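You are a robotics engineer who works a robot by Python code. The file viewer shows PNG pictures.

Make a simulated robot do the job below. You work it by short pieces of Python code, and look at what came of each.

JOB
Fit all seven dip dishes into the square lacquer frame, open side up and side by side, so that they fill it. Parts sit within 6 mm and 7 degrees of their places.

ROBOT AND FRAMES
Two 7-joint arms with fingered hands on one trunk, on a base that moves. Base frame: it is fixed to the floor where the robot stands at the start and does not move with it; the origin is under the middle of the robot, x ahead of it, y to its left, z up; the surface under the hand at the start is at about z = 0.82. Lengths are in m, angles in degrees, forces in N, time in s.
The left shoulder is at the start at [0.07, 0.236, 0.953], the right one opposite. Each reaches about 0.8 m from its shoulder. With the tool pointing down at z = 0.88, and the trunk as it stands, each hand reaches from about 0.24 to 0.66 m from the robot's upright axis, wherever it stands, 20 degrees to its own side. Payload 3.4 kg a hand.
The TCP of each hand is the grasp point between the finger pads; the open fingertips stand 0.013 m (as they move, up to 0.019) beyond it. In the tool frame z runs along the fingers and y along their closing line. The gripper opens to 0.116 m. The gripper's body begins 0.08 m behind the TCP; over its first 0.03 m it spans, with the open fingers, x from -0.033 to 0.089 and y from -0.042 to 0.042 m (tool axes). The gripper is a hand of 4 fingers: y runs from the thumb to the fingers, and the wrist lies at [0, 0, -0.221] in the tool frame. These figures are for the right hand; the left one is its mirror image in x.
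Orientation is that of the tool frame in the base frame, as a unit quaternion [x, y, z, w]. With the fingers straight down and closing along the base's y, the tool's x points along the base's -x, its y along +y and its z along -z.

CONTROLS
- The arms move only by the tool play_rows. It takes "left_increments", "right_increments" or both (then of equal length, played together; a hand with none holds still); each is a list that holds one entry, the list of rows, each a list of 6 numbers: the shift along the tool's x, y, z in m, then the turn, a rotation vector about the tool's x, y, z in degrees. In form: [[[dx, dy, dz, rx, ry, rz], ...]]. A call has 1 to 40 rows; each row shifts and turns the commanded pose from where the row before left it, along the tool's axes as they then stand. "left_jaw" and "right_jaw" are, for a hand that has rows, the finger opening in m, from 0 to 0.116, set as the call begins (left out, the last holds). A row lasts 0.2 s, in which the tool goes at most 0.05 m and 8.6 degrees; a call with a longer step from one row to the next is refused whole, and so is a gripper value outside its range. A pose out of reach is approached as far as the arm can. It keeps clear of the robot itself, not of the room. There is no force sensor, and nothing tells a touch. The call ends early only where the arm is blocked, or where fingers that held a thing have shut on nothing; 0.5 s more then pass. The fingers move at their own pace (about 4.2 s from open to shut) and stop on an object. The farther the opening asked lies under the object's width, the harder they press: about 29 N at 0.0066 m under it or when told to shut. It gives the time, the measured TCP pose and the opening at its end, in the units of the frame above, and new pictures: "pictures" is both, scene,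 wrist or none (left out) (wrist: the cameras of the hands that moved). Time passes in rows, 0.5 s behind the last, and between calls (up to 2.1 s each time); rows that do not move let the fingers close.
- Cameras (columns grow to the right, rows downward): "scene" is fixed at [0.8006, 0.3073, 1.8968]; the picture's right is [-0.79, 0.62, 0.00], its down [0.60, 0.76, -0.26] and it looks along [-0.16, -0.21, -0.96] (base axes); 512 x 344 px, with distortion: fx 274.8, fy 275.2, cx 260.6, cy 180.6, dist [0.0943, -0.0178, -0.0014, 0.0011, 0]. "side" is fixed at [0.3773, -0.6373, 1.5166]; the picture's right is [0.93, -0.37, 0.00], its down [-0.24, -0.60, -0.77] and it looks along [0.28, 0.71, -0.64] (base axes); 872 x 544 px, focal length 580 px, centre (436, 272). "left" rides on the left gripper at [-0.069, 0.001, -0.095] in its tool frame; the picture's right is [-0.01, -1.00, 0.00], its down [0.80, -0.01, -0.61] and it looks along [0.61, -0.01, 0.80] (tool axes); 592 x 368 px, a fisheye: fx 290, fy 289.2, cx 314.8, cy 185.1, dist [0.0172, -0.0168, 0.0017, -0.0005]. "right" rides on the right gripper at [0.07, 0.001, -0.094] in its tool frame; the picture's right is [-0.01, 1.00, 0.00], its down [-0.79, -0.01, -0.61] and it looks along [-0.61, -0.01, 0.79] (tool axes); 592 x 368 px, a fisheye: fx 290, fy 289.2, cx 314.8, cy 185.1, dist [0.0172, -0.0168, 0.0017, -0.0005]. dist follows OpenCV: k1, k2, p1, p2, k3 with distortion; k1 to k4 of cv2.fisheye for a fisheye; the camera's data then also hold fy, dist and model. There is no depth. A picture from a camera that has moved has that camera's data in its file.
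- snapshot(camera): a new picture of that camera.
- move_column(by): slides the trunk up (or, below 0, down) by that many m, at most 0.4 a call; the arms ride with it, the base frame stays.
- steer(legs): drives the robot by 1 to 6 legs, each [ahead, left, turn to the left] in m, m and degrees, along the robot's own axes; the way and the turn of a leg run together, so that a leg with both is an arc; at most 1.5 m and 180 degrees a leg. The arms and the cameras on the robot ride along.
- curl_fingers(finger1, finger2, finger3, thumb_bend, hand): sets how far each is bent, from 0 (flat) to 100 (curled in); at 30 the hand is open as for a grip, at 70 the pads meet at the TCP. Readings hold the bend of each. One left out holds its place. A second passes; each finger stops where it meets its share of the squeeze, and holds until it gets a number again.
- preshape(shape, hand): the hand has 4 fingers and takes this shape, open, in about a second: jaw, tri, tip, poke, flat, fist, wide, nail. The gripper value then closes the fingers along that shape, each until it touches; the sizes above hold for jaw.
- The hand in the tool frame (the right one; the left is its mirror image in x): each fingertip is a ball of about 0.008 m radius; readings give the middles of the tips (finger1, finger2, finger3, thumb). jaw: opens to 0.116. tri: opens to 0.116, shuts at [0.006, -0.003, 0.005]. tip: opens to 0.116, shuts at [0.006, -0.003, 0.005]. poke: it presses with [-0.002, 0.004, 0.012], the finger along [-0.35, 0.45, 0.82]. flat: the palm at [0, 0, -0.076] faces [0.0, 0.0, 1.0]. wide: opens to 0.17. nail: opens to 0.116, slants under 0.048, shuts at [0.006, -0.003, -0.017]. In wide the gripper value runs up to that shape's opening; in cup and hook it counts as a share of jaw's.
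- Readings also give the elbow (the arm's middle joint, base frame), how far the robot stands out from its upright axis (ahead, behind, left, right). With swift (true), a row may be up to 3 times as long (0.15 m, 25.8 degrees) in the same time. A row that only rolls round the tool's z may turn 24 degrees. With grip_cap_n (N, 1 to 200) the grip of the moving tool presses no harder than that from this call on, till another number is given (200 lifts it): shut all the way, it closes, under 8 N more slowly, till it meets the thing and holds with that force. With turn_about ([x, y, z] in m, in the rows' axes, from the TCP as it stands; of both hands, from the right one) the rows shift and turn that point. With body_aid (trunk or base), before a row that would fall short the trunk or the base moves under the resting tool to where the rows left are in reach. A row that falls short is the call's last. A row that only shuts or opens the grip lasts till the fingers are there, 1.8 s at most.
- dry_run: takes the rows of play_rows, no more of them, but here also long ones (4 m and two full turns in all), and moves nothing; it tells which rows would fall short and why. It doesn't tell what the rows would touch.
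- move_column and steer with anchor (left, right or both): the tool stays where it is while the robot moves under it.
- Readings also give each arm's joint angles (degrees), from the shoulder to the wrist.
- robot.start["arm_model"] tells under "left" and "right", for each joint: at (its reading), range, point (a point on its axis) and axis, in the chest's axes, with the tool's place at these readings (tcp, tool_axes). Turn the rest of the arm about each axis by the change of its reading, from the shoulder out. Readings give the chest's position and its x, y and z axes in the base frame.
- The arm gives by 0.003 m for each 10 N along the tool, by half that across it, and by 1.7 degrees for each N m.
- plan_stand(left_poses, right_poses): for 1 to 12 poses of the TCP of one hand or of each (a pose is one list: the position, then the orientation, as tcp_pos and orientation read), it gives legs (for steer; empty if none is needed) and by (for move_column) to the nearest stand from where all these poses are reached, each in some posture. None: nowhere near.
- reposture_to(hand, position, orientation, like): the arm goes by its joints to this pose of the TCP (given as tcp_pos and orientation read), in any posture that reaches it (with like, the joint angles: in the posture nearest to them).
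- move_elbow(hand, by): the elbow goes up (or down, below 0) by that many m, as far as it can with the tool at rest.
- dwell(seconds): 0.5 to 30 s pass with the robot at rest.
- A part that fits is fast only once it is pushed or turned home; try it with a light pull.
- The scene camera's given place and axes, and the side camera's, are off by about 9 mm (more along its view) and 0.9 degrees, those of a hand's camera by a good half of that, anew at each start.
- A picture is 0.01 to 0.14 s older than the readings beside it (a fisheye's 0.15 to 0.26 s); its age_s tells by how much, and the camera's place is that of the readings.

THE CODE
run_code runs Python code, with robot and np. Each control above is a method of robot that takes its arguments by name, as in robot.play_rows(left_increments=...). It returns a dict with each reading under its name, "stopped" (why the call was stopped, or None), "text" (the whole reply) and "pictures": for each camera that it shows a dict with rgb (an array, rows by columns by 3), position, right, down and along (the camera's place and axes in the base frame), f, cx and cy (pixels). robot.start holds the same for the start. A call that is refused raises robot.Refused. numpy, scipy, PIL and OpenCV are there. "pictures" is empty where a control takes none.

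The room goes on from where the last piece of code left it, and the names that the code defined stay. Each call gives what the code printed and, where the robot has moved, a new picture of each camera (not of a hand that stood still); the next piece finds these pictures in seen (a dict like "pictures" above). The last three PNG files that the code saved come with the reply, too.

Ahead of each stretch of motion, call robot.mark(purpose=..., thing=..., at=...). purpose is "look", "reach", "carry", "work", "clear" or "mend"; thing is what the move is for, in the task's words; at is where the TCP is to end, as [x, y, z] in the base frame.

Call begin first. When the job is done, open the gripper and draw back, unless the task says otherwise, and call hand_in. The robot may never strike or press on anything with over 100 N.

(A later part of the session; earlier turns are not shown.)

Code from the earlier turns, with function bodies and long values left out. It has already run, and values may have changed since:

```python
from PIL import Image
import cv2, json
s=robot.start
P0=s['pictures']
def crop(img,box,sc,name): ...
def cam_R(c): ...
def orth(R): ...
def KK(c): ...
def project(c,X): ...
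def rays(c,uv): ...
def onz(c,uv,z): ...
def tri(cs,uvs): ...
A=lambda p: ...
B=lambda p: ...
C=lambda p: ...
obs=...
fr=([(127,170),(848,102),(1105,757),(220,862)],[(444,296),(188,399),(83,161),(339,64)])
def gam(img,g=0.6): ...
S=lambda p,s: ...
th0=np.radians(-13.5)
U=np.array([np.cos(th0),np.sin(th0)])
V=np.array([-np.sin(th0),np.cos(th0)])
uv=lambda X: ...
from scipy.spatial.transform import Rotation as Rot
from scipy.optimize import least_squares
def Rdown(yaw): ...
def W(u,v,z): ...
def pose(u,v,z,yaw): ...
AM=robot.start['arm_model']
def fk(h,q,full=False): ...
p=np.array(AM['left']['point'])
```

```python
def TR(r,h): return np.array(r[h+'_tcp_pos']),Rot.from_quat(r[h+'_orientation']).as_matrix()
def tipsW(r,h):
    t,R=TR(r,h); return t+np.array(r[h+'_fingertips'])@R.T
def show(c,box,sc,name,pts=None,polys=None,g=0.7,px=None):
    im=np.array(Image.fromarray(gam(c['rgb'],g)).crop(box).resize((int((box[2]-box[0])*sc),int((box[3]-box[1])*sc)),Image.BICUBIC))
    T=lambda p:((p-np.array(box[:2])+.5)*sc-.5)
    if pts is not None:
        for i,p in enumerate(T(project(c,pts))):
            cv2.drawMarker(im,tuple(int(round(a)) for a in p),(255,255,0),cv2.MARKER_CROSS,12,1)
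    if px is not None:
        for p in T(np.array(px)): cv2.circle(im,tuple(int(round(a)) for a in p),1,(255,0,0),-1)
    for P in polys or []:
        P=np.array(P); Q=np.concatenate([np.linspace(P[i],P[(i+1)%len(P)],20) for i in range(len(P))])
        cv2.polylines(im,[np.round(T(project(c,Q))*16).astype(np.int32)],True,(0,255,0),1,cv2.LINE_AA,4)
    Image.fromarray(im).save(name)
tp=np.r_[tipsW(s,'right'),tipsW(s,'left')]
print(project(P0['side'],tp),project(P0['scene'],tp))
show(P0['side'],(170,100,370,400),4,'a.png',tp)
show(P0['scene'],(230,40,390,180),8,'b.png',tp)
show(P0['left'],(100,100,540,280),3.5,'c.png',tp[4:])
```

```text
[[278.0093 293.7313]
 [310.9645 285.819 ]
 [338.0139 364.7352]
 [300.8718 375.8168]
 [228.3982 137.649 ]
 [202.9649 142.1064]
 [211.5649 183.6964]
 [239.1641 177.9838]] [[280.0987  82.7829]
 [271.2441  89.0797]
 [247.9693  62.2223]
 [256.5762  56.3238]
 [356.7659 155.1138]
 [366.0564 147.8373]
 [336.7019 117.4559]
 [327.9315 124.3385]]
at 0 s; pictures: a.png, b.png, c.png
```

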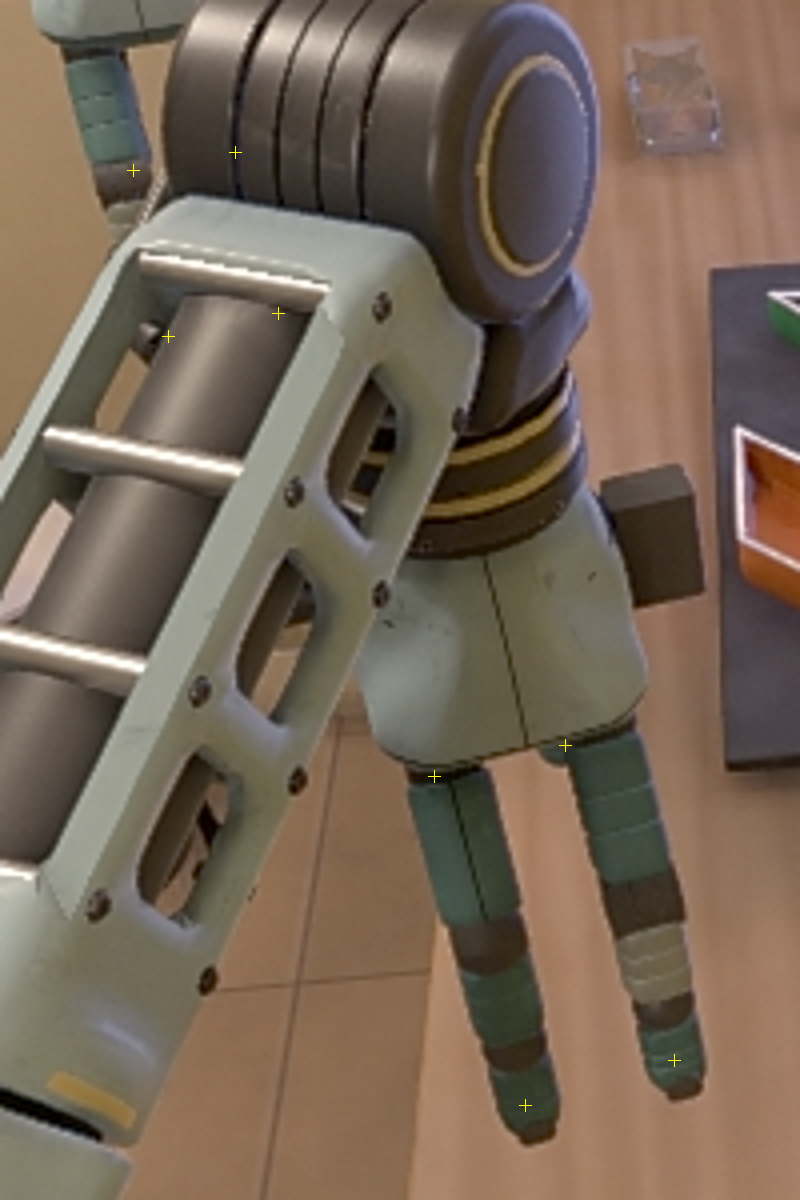

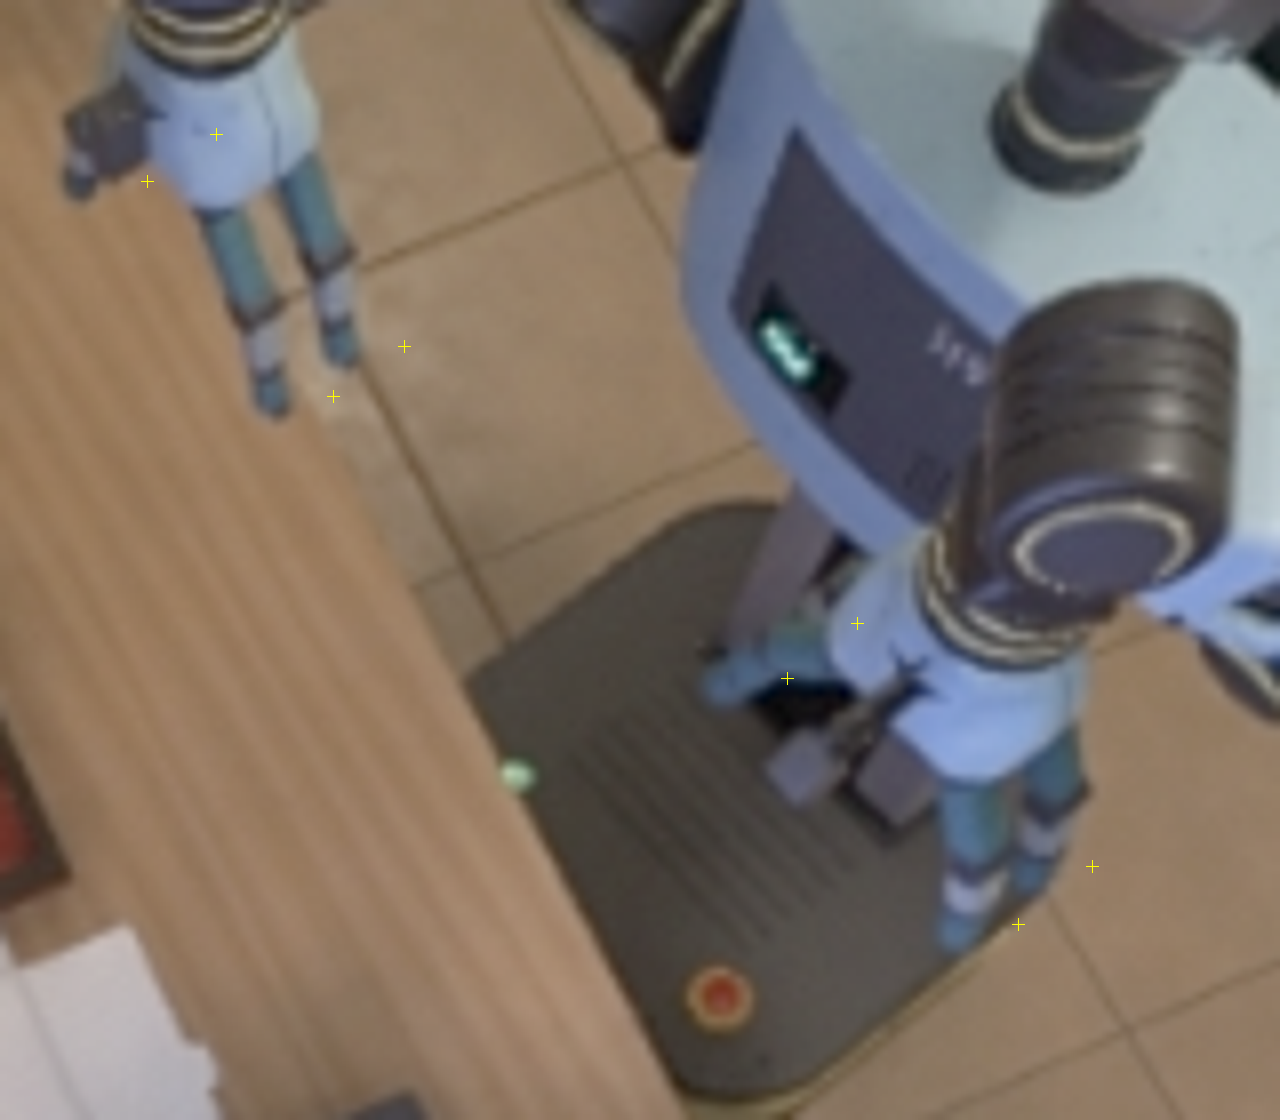

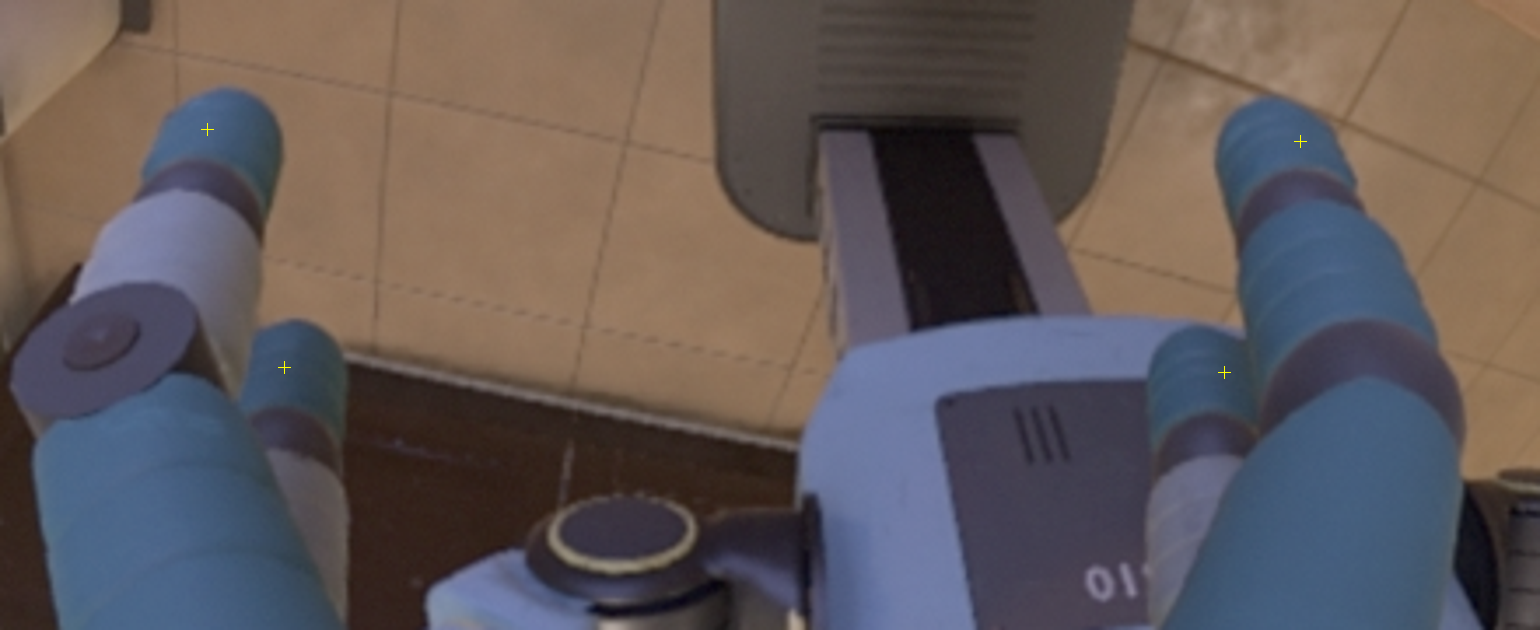

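```python
def adj(c,d):
    c=dict(c); R=orth(cam_R(c)); R2=Rot.from_rotvec(d[3:]).as_matrix()@R
    c['position']=c['position']+R.T@d[:3]; c['right'],c['down'],c['along']=R2; return c
pts_obs=[]  # (name, zgroup, {cam:uv})
for k,(a,b) in obs.items():
    for i,(p,q) in enumerate(zip(a,b)): pts_obs.append([k,1 if k=='mat' else 0,{'side':A(p),'scene':B(q)}])
Rr=lambda p:S(p,6)+[200,110]
for p,q,r in zip(*fr,[(1149,399),(853,966),(133,836),(171,197)]): pts_obs.append(['frame',2,{'side':C(p),'scene':B(q),'right':Rr(r)}])
pts_obs.append(['card',3,{'side':C((63,141)),'scene':B((482,329)),'right':Rr((1279,324))}])
pts_obs.append(['card',3,{'side':C((948,55)),'scene':B((143,468)),'right':Rr((904,1003))}])
pts_obs.append(['tc',3,{'scene':S((357,132),3),'right':S((135,530),2.5)}])
known=[('side',tp[2],S((675,1066),4)+[170,100]),('side',tp[3],S((529,1110),4)+[170,100]),
('scene',tp[0],S((341,350),8)+[230,40]),('scene',tp[1],S((271,400),8)+[230,40]),('scene',tp[2],S((81,182),8)+[230,40]),
('scene',tp[4],S((957,932),8)+[230,40]),('scene',tp[5],S((1030,875),8)+[230,40]),('scene',tp[7],S((723,685),8)+[230,40])]
cn=['side','scene','right']
def unpack(x):
    cs={n:adj(P0[n],x[6*i:6*i+6]) for i,n in enumerate(cn)}; zs=x[18:22]
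    X=np.c_[x[22:].reshape(-1,2),[zs[p[1]] for p in pts_obs]]; return cs,zs,X
def res(x):
    cs,zs,X=unpack(x); r=[]
    for p,Xi in zip(pts_obs,X):
        for n,u_ in p[2].items(): r+=list((project(cs[n],Xi)[0]-u_)/0.5)
    for n,Xi,u_ in known: r+=list((project(cs[n],Xi)[0]-u_)/1.0)
    for i,n in enumerate(cn):
        k=0.55 if n=='right' else 1
        r+=list(x[6*i:6*i+3]/(0.007*k))+list(x[6*i+3:6*i+6]/np.radians(0.7*k))
    r.append((zs[3]-0.82)/0.005)
    return np.array(r)
x0=np.r_[np.zeros(18),0.86,0.83,0.84,0.82,np.concatenate([onz(P0['scene'],p[2]['scene'],.85)[0,:2] for p in pts_obs])]
sol=least_squares(res,x0,loss='soft_l1'); cs0,zs,X=unpack(sol.x)
print(sol.cost,zs); 
for i,n in enumerate(cn): print(n,sol.x[6*i:6*i+3]*1000,np.degrees(sol.x[6*i+3:6*i+6]))
DC={n:sol.x[6*i:6*i+6].copy() for i,n in enumerate(cn)}
G0={}
for p,Xi in zip(pts_obs,X): G0.setdefault(p[0],[]).append(Xi)
for k in G0:
    G0[k]=np.array(G0[k]); e=np.roll(G0[k],-1,0)-G0[k]
    print(k,uv(G0[k]).round(4).tolist(),np.linalg.norm(e,axis=1),np.degrees(np.arctan2(e[:,1],e[:,0])).round(1))
z=zs[3]
print('edge R',uv(onz(cs0['right'],S([(1060,2),(1205,72),(1335,147),(1478,255)],2.5),z)))
print('edge scene',uv(onz(cs0['scene'],S([(685,27),(862,372),(955,548),(1040,708),(1215,1030)],3),z)))
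print('far scene',uv(onz(cs0['scene'],S([(357,132),(590,718),(710,1030)],3),z)))
print('frame inner',uv(onz(cs0['side'],C([(172,196),(818,133),(1040,722),(262,808)]),zs[2])))
```

```text
18.37038274605555 [0.8597 0.8312 0.8421 0.8213]
side [ 1.1674 -3.522   9.3412] [ 0.3786  0.3338 -0.0617]
scene [2.4284 0.546  4.9421] [-0.2417 -1.3656 -0.3471]
right [-1.4648  6.2648 -0.7731] [0.5134 0.213  0.1733]
B1 [[0.7177, 0.2577], [0.8076, 0.3627], [0.6132, 0.3465]] [0.1382 0.1951 0.1372] [ 35.9 171.3 -53.9]
B2 [[0.6429, 0.3993], [0.7407, 0.4967], [0.547, 0.4974]] [0.138  0.1937 0.1373] [ 31.4 166.3 -59.1]
G [[0.5648, 0.5163], [0.6438, 0.5711], [0.5094, 0.5948]] [0.0962 0.1365 0.0961] [ 21.3 156.5 -68.3]
Y [[0.704, 0.5541], [0.7719, 0.5575], [0.7693, 0.626], [0.7013, 0.6229]] [0.068  0.0686 0.068  0.0689] [ -10.6   78.7  169.1 -101.3]
S1 [[0.6007, 0.315], [0.5551, 0.3639], [0.5527, 0.2686]] [0.0668 0.0953 0.0668] [ 119.5 -105.    30.5]
S2 [[0.7541, 0.4407], [0.7997, 0.3913], [0.8029, 0.4866]] [0.0673 0.0954 0.067 ] [ -60.8   74.6 -150.2]
O [[0.5336, 0.323], [0.5354, 0.4199], [0.4882, 0.4675], [0.4868, 0.3717]] [0.0969 0.067  0.0959 0.0675] [  75.5  121.2 -104.4  -59.6]
mat [[0.4743, 0.2474], [0.8209, 0.2452], [0.8245, 0.6714], [0.4779, 0.6746]] [0.3466 0.4262 0.3467 0.4273] [ -13.9   76.   166.  -104. ]
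frame [[0.5822, 0.072], [0.8096, 0.0671], [0.8034, -0.1601], [0.5772, -0.1558]] [0.2275 0.2273 0.2262 0.2279] [ -14.7 -105.1  165.4   75.3]
card [[0.5655, 0.1056], [0.8578, 0.1011]] [0.2923 0.2923] [-14.4 165.6]
tc [[0.8552, -0.6052]] [0.] [0.]
edge R [[0.3478 0.0355]
 [0.3501 0.1206]
 [0.3505 0.2204]
 [0.353  0.3939]]
edge scene [[ 0.3377 -0.5896]
 [ 0.346   0.0478]
 [ 0.3494  0.3325]
 [ 0.3537  0.5627]
 [ 0.3603  0.9464]]
far scene [[ 0.8567 -0.6042]
 [ 0.874   0.3313]
 [ 0.8757  0.7081]]
frame inner [[ 0.5947  0.0597]
 [ 0.7965  0.0562]
 [ 0.7907 -0.1483]
 [ 0.5892 -0.1433]]
at 0 s; pictures: none, as the robot has not moved
```

```python
def rows_between(t0,R0,poses):
    rows=[]
    for t,R in poses:
        rows.append([float(a) for a in np.r_[R0.T@(t-t0),np.degrees(Rot.from_matrix(R0.T@R).as_rotvec())]]); t0,R0=t,R
    return rows
def as_from(stand,by,wp):
    bu,bv,hd=stand; hb=hd-13.5; Rb=Rot.from_euler('z',hb,degrees=True).as_matrix()
    return [(Rb.T@(W(u,v,z)-W(bu,bv,0))-[0,0,by],Rb.T@Rdown(y-13.5)) for u,v,z,y in wp]
jobs=dict(T=[(0.71,0.355,185),(0.792,-0.046,89)],L=[(0.644,0.497,180),(0.695,0.055,179)],R=[(0.80,0.42,88),(0.725,-0.143,-1)],
 Y=[(0.703,0.588,92),(0.668,-0.118,134)],C=[(0.556,0.297,88),(0.645,-0.063,89)],O=[(0.49,0.41,89),(0.595,0.0,89)],G=[(0.54,0.55,125),(0.593,-0.10,89)])
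def test(stand,by,keys,show_=True):
    wp=[(0.45,0.2,1.05,20)]
    for k in keys:
        (a,b,c),(d,e,f)=jobs[k]
        wp+=[(a,b,0.93,c),(a,b,0.857,c),(a,b,0.92,c),(d,e,0.92,f),(d,e,0.857,f),(d,e,0.92,f)]
    ps=as_from(stand,by,wp); t0,R0=TR(s,'left')
    r=robot.dry_run(left_increments=[rows_between(t0,R0,ps)])
    print(stand,by,keys,r['text'])
    return r
r=test((0.095,0.2,-65),0.17,['T','L','R'])
print(r.keys())
r=test((0.095,0.2,-65),0.17,['Y','C','O'])
r=test((0.095,0.24,-76),0.17,['T','L','R'])
r=test((0.095,0.24,-76),0.17,['Y','C','G'])
```

```text
(0.095, 0.2, -65) 0.17 ['T', 'L', 'R'] left hand would fall short: row 1, 2, 3, 4, 5, 8, 9, 10, 11 (row 1: joint 1, 6 at its end (1 is at the shoulder); short by 0.131 m and 33.0 degrees; another posture of the arm reaches the last pose; with body_aid the robot looks for a place from which the rows are in reach)
left fingertips at the last pose, as now bent (base frame): [[0.526, 0.472, 0.745], [0.509, 0.438, 0.745], [0.628, 0.38, 0.745], [0.645, 0.414, 0.745]]
dict_keys(['stopped', 'text', 'left hand would fall short', 'left fingertips at the last pose, as now bent (base frame)', 'pictures'])
Traceback (most recent call last):
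  File "code8", line 23, in <module>
    r=test((0.095,0.2,-65),0.17,['Y','C','O'])
  File "code8", line 18, in test
    r=robot.dry_run(left_increments=[rows_between(t0,R0,ps)])
Refused: row 19 goes too far
at 0 s; pictures: scene, side
```

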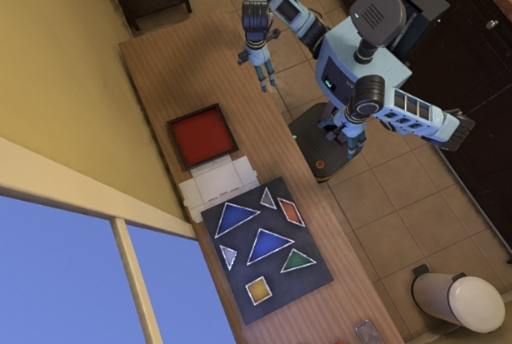

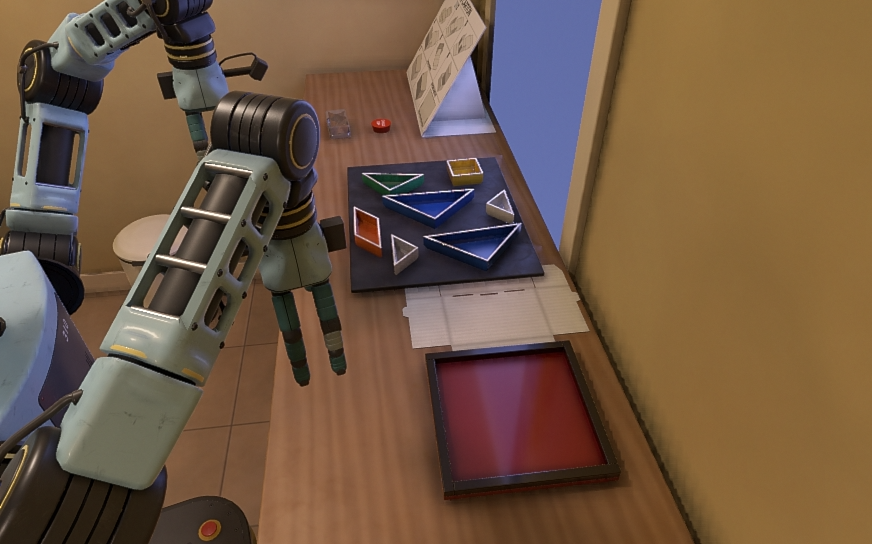

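```python
def test(stand,by,keys,zc=0.915):
    wp=[]
    for k in keys:
        (a,b,c),(d,e,f)=jobs[k]
        wp+=[(a,b,zc,c),(a,b,0.857,c),(a,b,zc,c),(d,e,zc,f),(d,e,0.857,f),(d,e,zc,f)]
    ps=as_from(stand,by,wp); t0,R0=TR(s,'left')
    ps=[(np.array([0.38,0.36,0.96-by]),Rdown(110))]+ps
    r=robot.dry_run(left_increments=[rows_between(t0,R0,ps)])
    print(stand,by,keys,r['text'].split('\n')[0][:200])
    return r
for stand in [(0.093,0.14,-46),(0.093,0.17,-55),(0.093,0.2,-63)]:
  for by in (0.14,0.2):
    for keys in (['T','L'],['R','Y'],['C','O'],['G']):
        test(stand,by,keys)
```

```text
(0.093, 0.14, -46) 0.14 ['T', 'L'] every row is in reach
(0.093, 0.14, -46) 0.14 ['R', 'Y'] every row is in reach
(0.093, 0.14, -46) 0.14 ['C', 'O'] left hand would fall short: row 8, 9, 10, 11 (row 8: joint 4 at its end (1 is at the shoulder); short by 0.162 m and 0.0 degrees; another posture of the arm reaches the last pose; with body_aid the ro
(0.093, 0.14, -46) 0.14 ['G'] left hand would fall short: row 2, 3, 4, 5 (row 2: joint 2, 6 at its end (1 is at the shoulder); short by 0.119 m and 17.0 degrees; another posture of the arm reaches the last pose; with body_aid the 
(0.093, 0.14, -46) 0.2 ['T', 'L'] every row is in reach
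(0.093, 0.14, -46) 0.2 ['R', 'Y'] every row is in reach
(0.093, 0.14, -46) 0.2 ['C', 'O'] left hand would fall short: row 8, 9, 10, 11 (row 8: joint 4 at its end (1 is at the shoulder); short by 0.175 m and 0.0 degrees; another posture of the arm reaches the last pose; with body_aid the ro
(0.093, 0.14, -46) 0.2 ['G'] left hand would fall short: row 2, 3, 4, 5 (row 2: joint 2 at its end (1 is at the shoulder); short by 0.152 m and 21.0 degrees; another posture of the arm reaches the last pose; with body_aid the rob
(0.093, 0.17, -55) 0.14 ['T', 'L'] left hand would fall short: row 9 (row 9: joint 2, 6 at its end (1 is at the shoulder); short by 0.022 m and 1.0 degrees; another posture of the arm reaches the last pose; with body_aid the robot look
(0.093, 0.17, -55) 0.14 ['R', 'Y'] every row is in reach
(0.093, 0.17, -55) 0.14 ['C', 'O'] left hand would fall short: row 8, 9, 10, 11 (row 8: joint 4 at its end (1 is at the shoulder); short by 0.206 m and 0.0 degrees; another posture of the arm reaches the last pose; with body_aid the ro
(0.093, 0.17, -55) 0.14 ['G'] left hand would fall short: row 2, 3, 4, 5 (row 2: joint 2, 6 at its end (1 is at the shoulder); short by 0.21 m and 30.0 degrees; another posture of the arm reaches the last pose; with body_aid the r
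(0.093, 0.17, -55) 0.2 ['T', 'L'] every row is in reach
(0.093, 0.17, -55) 0.2 ['R', 'Y'] every row is in reach
(0.093, 0.17, -55) 0.2 ['C', 'O'] left hand would fall short: row 8, 9, 10, 11 (row 8: joint 4 at its end (1 is at the shoulder); short by 0.213 m and 0.0 degrees; another posture of the arm reaches the last pose; with body_aid the ro
(0.093, 0.17, -55) 0.2 ['G'] left hand would fall short: row 2, 3, 4, 5 (row 2: joint 2 at its end (1 is at the shoulder); short by 0.237 m and 34.0 degrees; another posture of the arm reaches the last pose; with body_aid the rob
(0.093, 0.2, -63) 0.14 ['T', 'L'] left hand would fall short: row 8, 9, 10, 11 (row 8: joint 2, 6 at its end (1 is at the shoulder); short by 0.082 m and 14.0 degrees; another posture of the arm reaches the last pose; with body_aid th
(0.093, 0.2, -63) 0.14 ['R', 'Y'] every row is in reach
(0.093, 0.2, -63) 0.14 ['C', 'O'] left hand would fall short: row 2, 3, 4, 8, 9, 10, 11 (row 2: joint 4, 6 at its end (1 is at the shoulder); short by 0.069 m and 10.0 degrees; another posture of the arm reaches the last pose; with bo
(0.093, 0.2, -63) 0.14 ['G'] left hand would fall short: row 2, 3, 4, 5 (row 2: joint 2, 4, 6 at its end (1 is at the shoulder); short by 0.266 m and 39.0 degrees; another posture of the arm reaches the last pose; with body_aid t
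(0.093, 0.2, -63) 0.2 ['T', 'L'] left hand would fall short: row 8, 11, 12, 13 (row 8: joint 2 at its end (1 is at the shoulder); short by 0.101 m and 16.0 degrees; another posture of the arm reaches the last pose; with body_aid the 
(0.093, 0.2, -63) 0.2 ['R', 'Y'] every row is in reach
(0.093, 0.2, -63) 0.2 ['C', 'O'] left hand would fall short: row 2, 3, 4, 5, 8, 9, 10, 11 (row 2: joint 4 at its end (1 is at the shoulder); short by 0.102 m and 15.0 degrees; another posture of the arm reaches the last pose; with bo
(0.093, 0.2, -63) 0.2 ['G'] left hand would fall short: row 2, 3, 4, 5 (row 2: joint 4 at its end (1 is at the shoulder); short by 0.335 m and 50.0 degrees; another posture of the arm reaches the last pose; with body_aid the rob
at 0 s; pictures: scene, side
```

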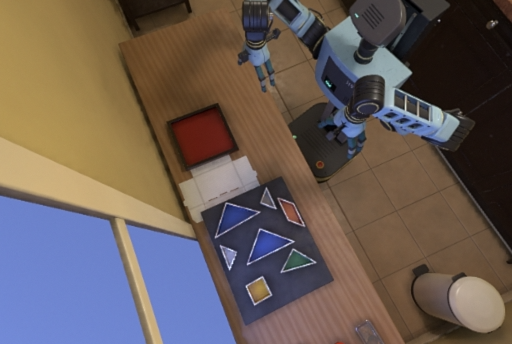

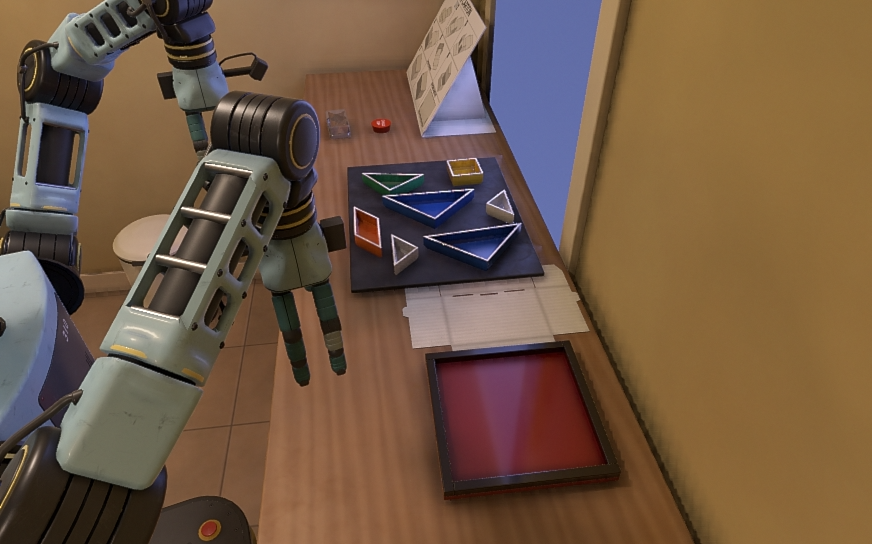

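```python
for keys in (['T','L'],['R','Y']): 
    jobs['T']=[(0.71,0.355,5),(0.792,-0.046,-91)]; jobs['L']=[(0.644,0.497,0),(0.695,0.055,-1)]
    test((0.09,0.10,-46.5),0.16,keys)
for stand in [(0.09,0.10,-25),(0.09,0.05,-20),(0.09,0.03,-10)]:
    for keys in (['C','O'],['O','G']): test(stand,0.16,keys)
def zfit(c,X,px):
    zz=np.linspace(X[2]-0.05,X[2]+0.01,601); P=project(c,np.c_[np.tile(X[:2],(601,1)),zz]); d=np.linalg.norm(P-px,axis=1); return round(zz[d.argmin()]-X[2],4),round(d.min(),1)
F=G0['frame']
print('frame outer, right cam',zfit(cs0['right'],F[3],Rr((171,197))),zfit(cs0['right'],F[3],Rr((188,166))),zfit(cs0['right'],F[3],Rr((197,149))))
print('frame outer, side',zfit(cs0['side'],F[3],C((220,862))),zfit(cs0['side'],F[3],C((221,885))),zfit(cs0['side'],F[3],C((222,900))))
Xi=onz(cs0['side'],C((818,133)),zs[2])[0]; print('inner',zfit(cs0['side'],Xi,C((815,161))))
print('dish h',zfit(cs0['side'],G0['B1'][0],A((915,727))),zfit(cs0['side'],G0['B1'][0],A((909,785))),zfit(cs0['side'],G0['B2'][0],A((600,476))),zfit(cs0['side'],G0['B2'][0],A((598,534))),zfit(cs0['side'],G0['S1'][2],A((360,812))),zfit(cs0['side'],G0['Y'][0],A((707,277))))
show(P0['right'],(220,125,270,165),20,'a.png',g=0.5)
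show(P0['side'],(530,330,590,370),20,'b.png',g=0.5)
```

```text
(0.09, 0.1, -46.5) 0.16 ['T', 'L'] every row is in reach
(0.09, 0.1, -46.5) 0.16 ['R', 'Y'] every row is in reach
(0.09, 0.1, -25) 0.16 ['C', 'O'] every row is in reach
(0.09, 0.1, -25) 0.16 ['O', 'G'] every row is in reach
(0.09, 0.05, -20) 0.16 ['C', 'O'] every row is in reach
(0.09, 0.05, -20) 0.16 ['O', 'G'] every row is in reach
(0.09, 0.03, -10) 0.16 ['C', 'O'] every row is in reach
(0.09, 0.03, -10) 0.16 ['O', 'G'] every row is in reach
frame outer, right cam (np.float64(0.0015), np.float64(0.4)) (np.float64(-0.0129), np.float64(0.6)) (np.float64(-0.0211), np.float64(0.6))
frame outer, side (np.float64(-0.0007), np.float64(0.5)) (np.float64(-0.0118), np.float64(0.2)) (np.float64(-0.0191), np.float64(0.0))
inner (np.float64(-0.0127), np.float64(0.5))
dish h (np.float64(0.0003), np.float64(0.0)) (np.float64(-0.0223), np.float64(0.3)) (np.float64(0.0002), np.float64(0.1)) (np.float64(-0.0231), np.float64(0.3)) (np.float64(-0.0216), np.float64(0.1)) (np.float64(-0.0253), np.float64(0.1))
at 0 s; pictures: scene, side, a.png, b.png
```

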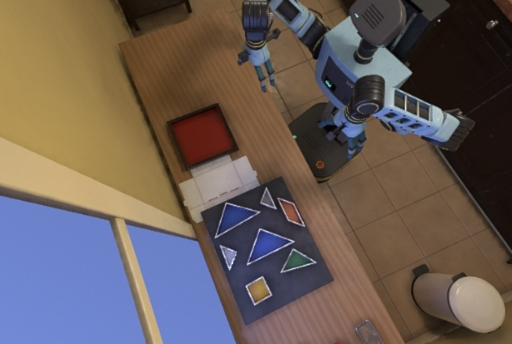

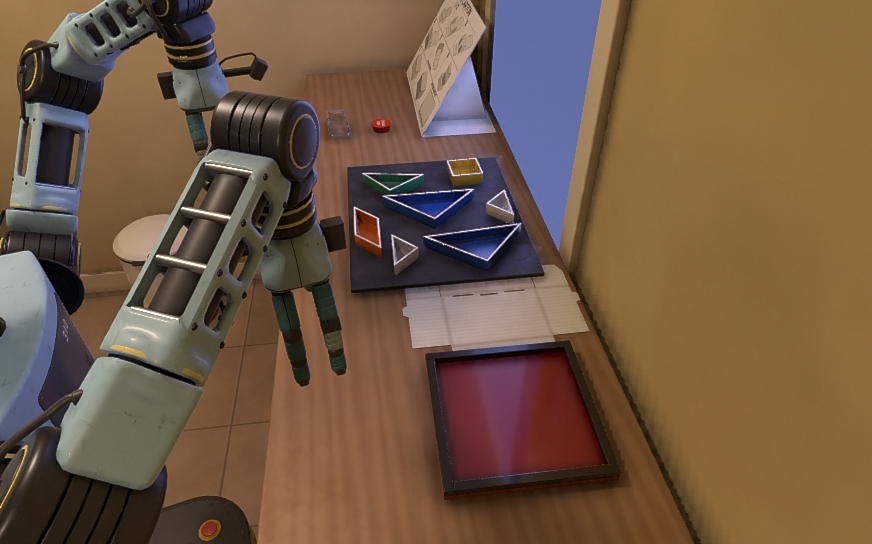

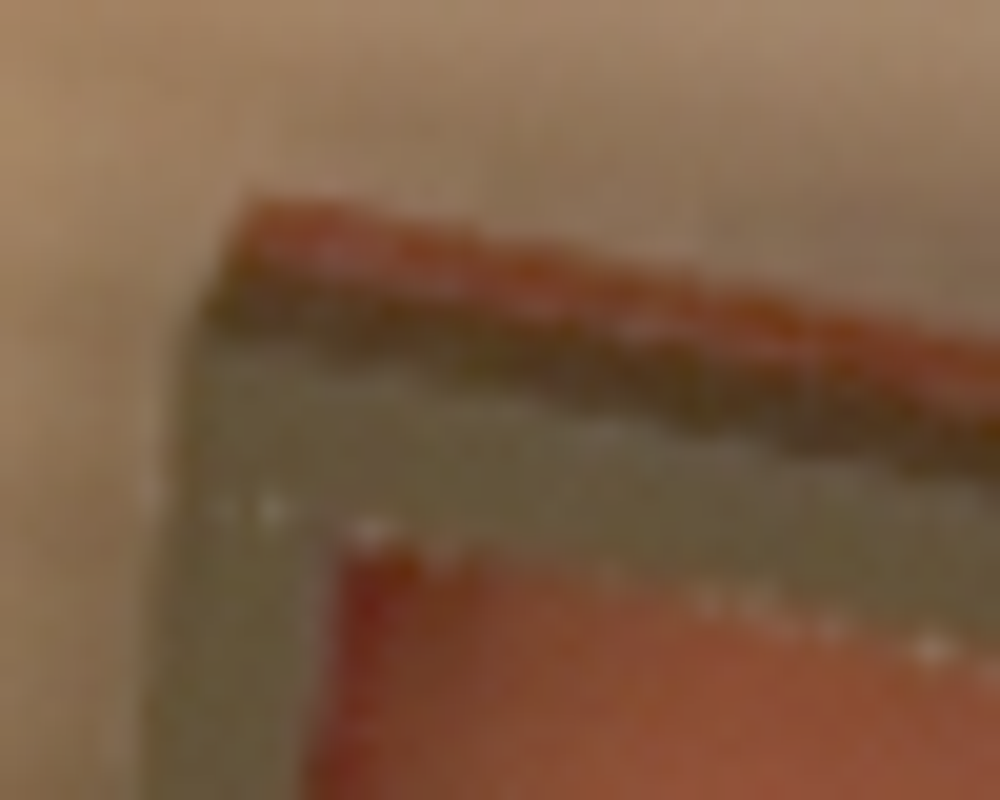

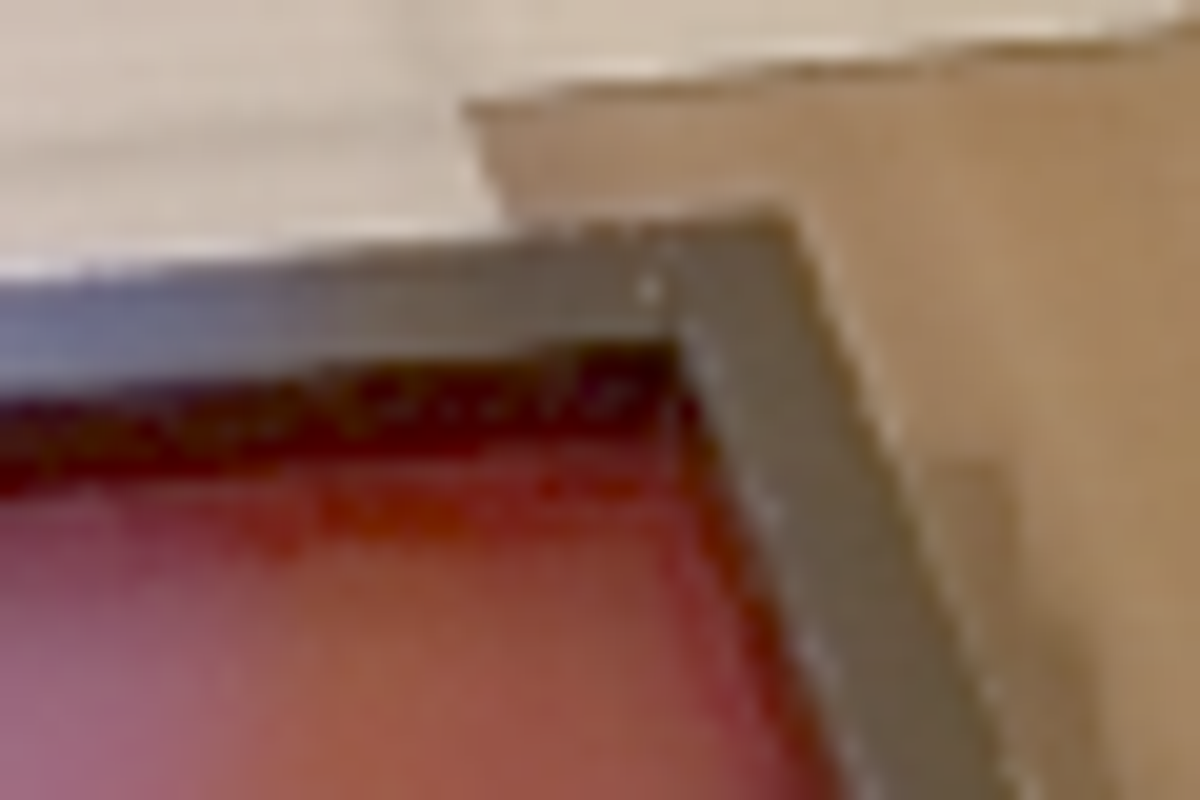

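```python
def arc_leg(cur,goal):
    h=np.radians(cur[2]); d=np.array([[np.cos(h),np.sin(h)],[-np.sin(h),np.cos(h)]])@(np.array(goal[:2])-cur[:2]); t=np.radians(goal[2]-cur[2])
    Vm=np.array([[np.sin(t),-(1-np.cos(t))],[1-np.cos(t),np.sin(t)]])/t
    return [float(a) for a in np.linalg.solve(Vm,d)]+[float(goal[2]-cur[2])]
L=lambda a:[float(x) for x in a]
robot.mark(purpose='reach',thing='first large blue dip dish',at=L(W(0.71,0.355,0.86)))
r=robot.move_column(by=0.16,anchor='left'); print(r['text'])
leg=arc_leg(r['robot x, y, heading'],list(W(0.085,0.105,0)[:2])+[-61]); print(leg)
if not r['stopped']:
    r=robot.steer(legs=[leg]); print(r['text'])
```

```text
clock: 2.9
left_tcp_pos: [0.3652, 0.1885, 1.0984]
left_orientation: [0.0, 1.0, 0.0, -0.001]
left_width: 0.1158
left_shape: jaw
left_bend: [30.0, 30.0, 30.0, 30.0]
left_fingertips: [[-0.019, 0.066, 0.0046], [0.0192, 0.066, 0.005], [0.0186, -0.0663, 0.0048], [-0.0188, -0.0656, 0.0043]]
left_joint angles: [153.6, 48.3, -122.3, 114.2, -47.2, 93.1, -34.9]
left_elbow: [0.1729, 0.4246, 1.2862]
right_tcp_pos: [0.412, -0.1686, 1.2282]
right_orientation: [0.0, 1.0, 0.001, 0.0]
right_width: 0.1159
right_shape: jaw
right_bend: [30.0, 30.0, 30.0, 30.0]
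right_fingertips: [[0.0188, 0.0662, 0.0051], [-0.0199, 0.066, 0.0053], [-0.0189, -0.0655, 0.0047], [0.0193, -0.0656, 0.005]]
right_joint angles: [142.9, 32.8, -102.1, 78.5, -48.7, 115.1, 140.3]
right_elbow: [0.2226, -0.3623, 1.3036]
trunk travel left (down, up): [-0.619, 0.321]
robot x, y, heading: [0.0003, 0.0014, 0.1]
stands out: [0.463, 0.263, 0.498, 0.432]
chest position: [0.0023, 0.0003, 1.1125]
chest axes: [[1.0, 0.0, -0.0021], [0.0, 1.0, -0.0002], [0.0021, 0.0002, 1.0]]
[0.05365343376913972, 0.12993006374465715, -61.1]
clock: 6.1
left_tcp_pos: [0.4537, -0.1355, 1.0997]
left_orientation: [0.496, 0.868, 0.0, -0.001]
left_width: 0.1158
left_shape: jaw
left_bend: [30.0, 30.0, 30.0, 30.0]
left_fingertips: [[-0.019, 0.066, 0.0046], [0.0192, 0.066, 0.005], [0.0186, -0.0663, 0.0048], [-0.0188, -0.0656, 0.0043]]
left_joint angles: [153.7, 48.3, -122.2, 114.1, -47.2, 93.2, -34.9]
left_elbow: [0.5598, 0.1507, 1.2816]
right_tcp_pos: [0.1688, -0.3582, 1.2299]
right_orientation: [0.495, 0.869, 0.0, 0.0]
right_width: 0.1159
right_shape: jaw
right_bend: [30.0, 30.0, 30.0, 30.0]
right_fingertips: [[0.0188, 0.0662, 0.0051], [-0.0199, 0.066, 0.0053], [-0.0189, -0.0655, 0.0047], [0.0193, -0.0656, 0.005]]
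right_joint angles: [143.0, 32.8, -102.0, 78.4, -48.7, 115.2, 140.3]
right_elbow: [-0.0933, -0.2936, 1.305]
trunk travel left (down, up): [-0.619, 0.321]
robot x, y, heading: [0.1072, 0.0796, -59.5]
stands out: [0.461, 0.263, 0.498, 0.432]
chest position: [0.1063, 0.0803, 1.1126]
chest axes: [[0.5073, -0.8617, -0.0015], [0.8617, 0.5073, -0.0002], [0.0009, -0.0012, 1.0]]
at 6 s; pictures: scene, right, left, side
```

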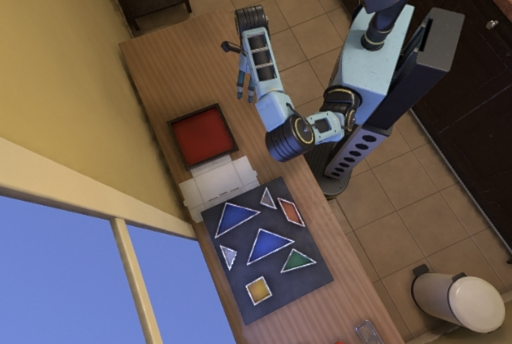

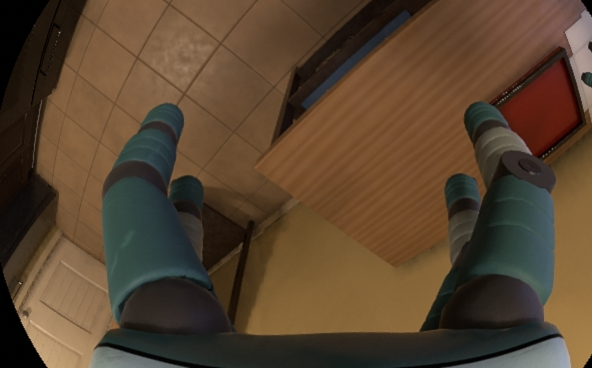

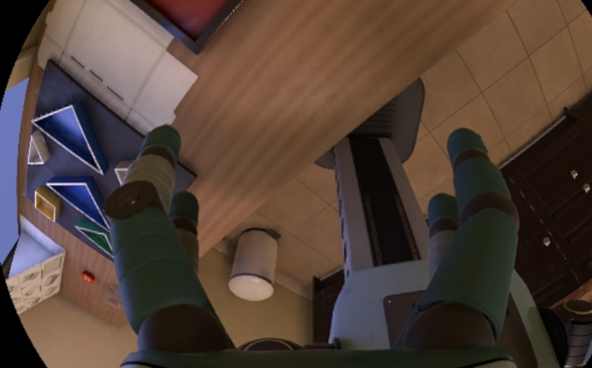

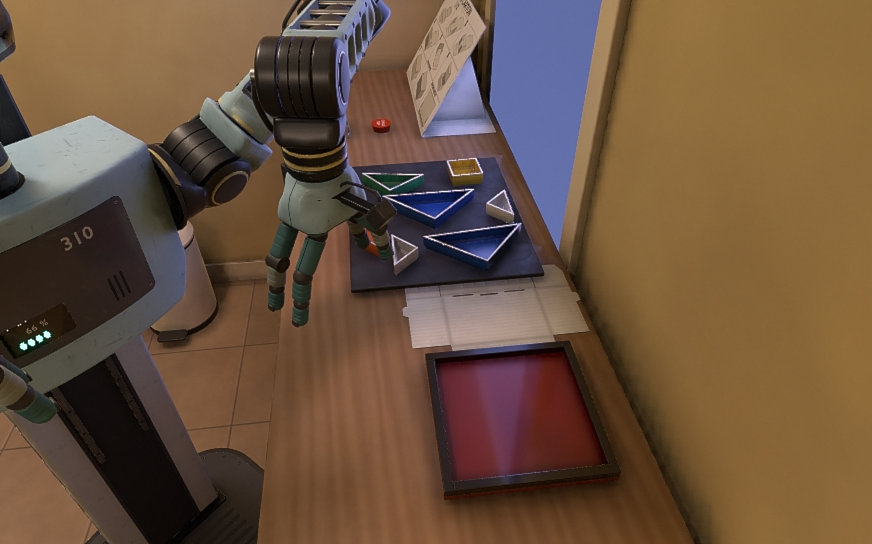

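```python
last=r
VIEWS={}
def keep(name,c=None):
    c=c or robot.snapshot(camera='left')['pictures']['left']; VIEWS[name]=(c,{k:v for k,v in last.items() if k!='pictures'}); return c
keep('v0',seen['left']); VIEWS['start']=(P0['left'],s); SIDE={'v0':seen['side']}
def yaw_of(R): return np.degrees(np.arctan2(-R[1,0],-R[0,0]))
def brief(r):
    t,R=TR(r,'left'); print('t',r['clock'],'stop',r['stopped'],'tcp',t,'uv',uv(t)[0],'yaw %.2f'%yaw_of(R),'zax',R[:,2].round(3),'w',r['left_width'],'bend',r['left_bend'],'\n  q',r['left_joint angles'],'elbow',r['left_elbow'],'\n  tips',r['left_fingertips'])
def plan(wps,vmax=0.04,wmax=7.5,blend=0.03,nmin=1,ease=True,start=None):
    """wps: list of (pos, R); corners rounded, eased speed"""
    t0,R0=start or TR(last,'left')
    Ps=[t0]+[np.array(w[0],float) for w in wps]; Rs=[R0]+[w[1] for w in wps]
    ys=[yaw_of(R0)]
    for R in Rs[1:]: ys.append(ys[-1]+(yaw_of(R)-ys[-1]+180)%360-180)
    tl=[np.degrees(Rot.from_matrix(Rdown(y).T@R).as_rotvec()) for y,R in zip(ys,Rs)]
    Q=np.c_[Ps,ys,tl]; path=[Q[0]]
    for i in range(1,len(Q)-1):
        a=min(0.5,blend/max(np.linalg.norm(Q[i,:3]-Q[i-1,:3]),1e-6)); b=min(0.5,blend/max(np.linalg.norm(Q[i+1,:3]-Q[i,:3]),1e-6))
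        p0=Q[i]+a*(Q[i-1]-Q[i]); p2=Q[i]+b*(Q[i+1]-Q[i])
        for u_ in np.linspace(0,1,12): path.append((1-u_)**2*p0+2*u_*(1-u_)*Q[i]+u_*u_*p2)
    path.append(Q[-1]); path=np.array(path); d=np.diff(path,axis=0)
    cost=np.r_[0,np.cumsum(np.maximum(np.linalg.norm(d[:,:3],axis=1)/vmax,np.linalg.norm(d[:,3:],axis=1)/wmax)+1e-9)]
    n=max(nmin,1)
    while True:
        k=np.arange(n); w=np.minimum(1,np.minimum((k+1)/3.,(n-k)/3.5)) if ease else np.ones(n)
        if w.sum()>=cost[-1]: break
        n+=1
    ss=np.cumsum(w)/w.sum()*cost[-1]
    out=np.array([np.interp(ss,cost,path[:,j]) for j in range(7)]).T
    poses=[(o[:3],Rdown(o[3])@Rot.from_rotvec(np.radians(o[4:])).as_matrix()) for o in out]
    return rows_between(t0,R0,poses)
def go(wps,jaw=None,cap=None,hold=0,**kw):
    global last
    rows=plan(wps,**kw)+[[0.]*6]*hold
    d=robot.dry_run(left_increments=[rows])
    if 'every row is in reach' not in d['text']: print(d['text']); raise RuntimeError('not in reach')
    a=dict(left_increments=[rows])
    if jaw is not None: a['left_jaw']=jaw
    if cap is not None: a['grip_cap_n']=cap
    last=robot.play_rows(**a); print(len(rows),'rows'); brief(last)
    if last['stopped']: raise RuntimeError(last['stopped'])
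    return last
robot.mark(purpose='reach',thing='first large blue dip dish',at=L(W(0.71,0.353,0.86)))
go([(W(0.69,0.24,0.985),Rdown(-20))],jaw=0.03)
c=keep('v1'); show(c,(0,0,592,368),2.5,'a.png',polys=[G0[k] for k in ('B1','B2','S1','O','G','frame')])
```

```text
12 rows
t 9.5 stop None tcp [0.7275 0.0705 0.9862] uv [0.6909 0.2384] yaw -19.81 zax [ 0.004 -0.001 -1.   ] w 0.03 bend [60.0, 60.0, 60.0, 60.0] 
  q [123.1, 103.4, -100.1, 105.1, -91.7, 113.0, -48.5] elbow [0.5659, 0.3058, 1.0885] 
  tips [[-0.0183, 0.0225, 0.0049], [0.0186, 0.0226, 0.0044], [0.0186, -0.023, 0.0057], [-0.0194, -0.023, 0.0048]]
at 10 s; pictures: scene, left, side, a.png
```

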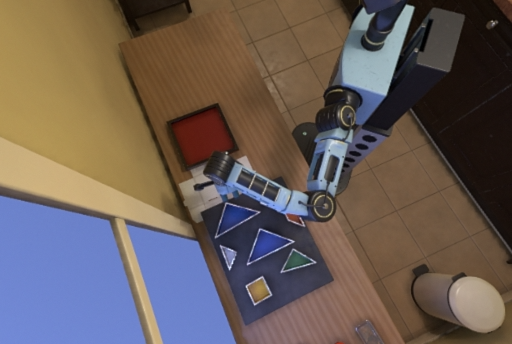

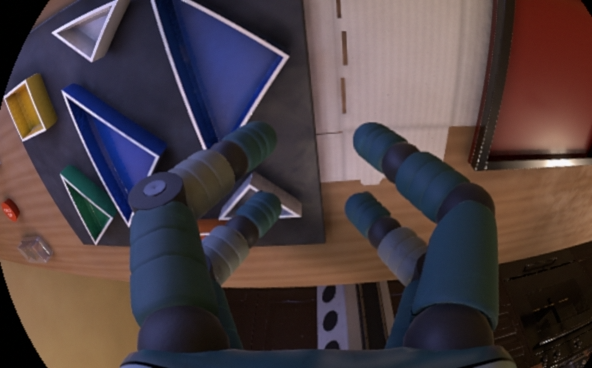

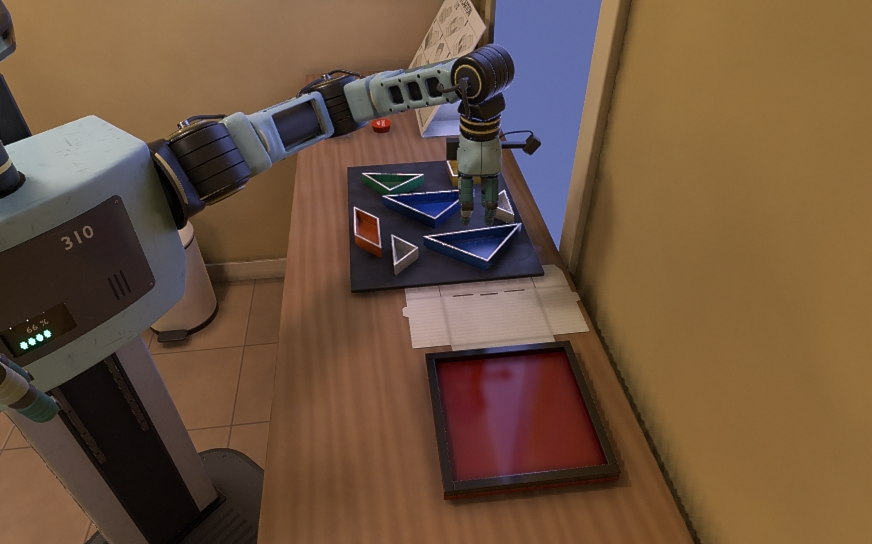

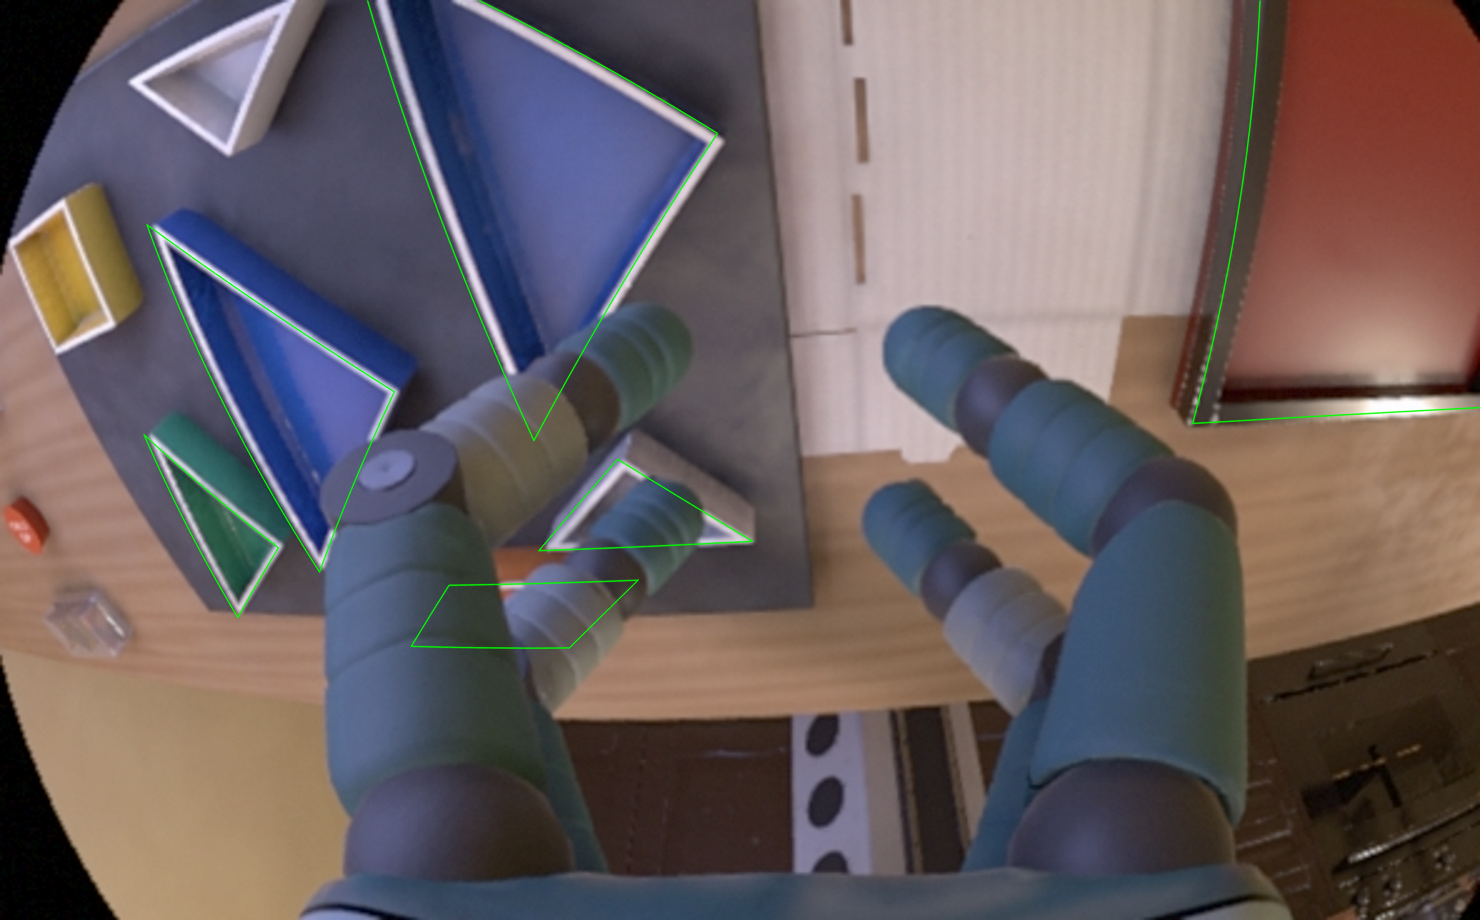

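```python
SIDE['v1']=seen['side']
m=(G0['B1'][1]+G0['B1'][2])/2
go([(np.r_[m[:2]-0.003*V,0.895],Rdown(-8.7))],jaw=0.022,vmax=0.03)
c=keep('v2'); show(c,(0,0,592,368),2.5,'a.png',polys=[G0[k] for k in ('B1','B2','S1','O','G','frame')],pts=tipsW(last,'left'))
```

```text
8 rows
t 11.7 stop None tcp [0.7705 0.177  0.8931] uv [0.7079 0.352 ] yaw -8.95 zax [-0.002  0.    -1.   ] w 0.0229 bend [63.0, 63.0, 62.0, 62.0] 
  q [106.7, 116.4, -98.6, 97.0, -96.6, 97.3, -58.6] elbow [0.5223, 0.351, 1.0791] 
  tips [[-0.0189, 0.0193, 0.0036], [0.0195, 0.0184, 0.0041], [0.0191, -0.0194, 0.0045], [-0.0185, -0.019, 0.0043]]
at 12 s; pictures: scene, left, side, a.png
```

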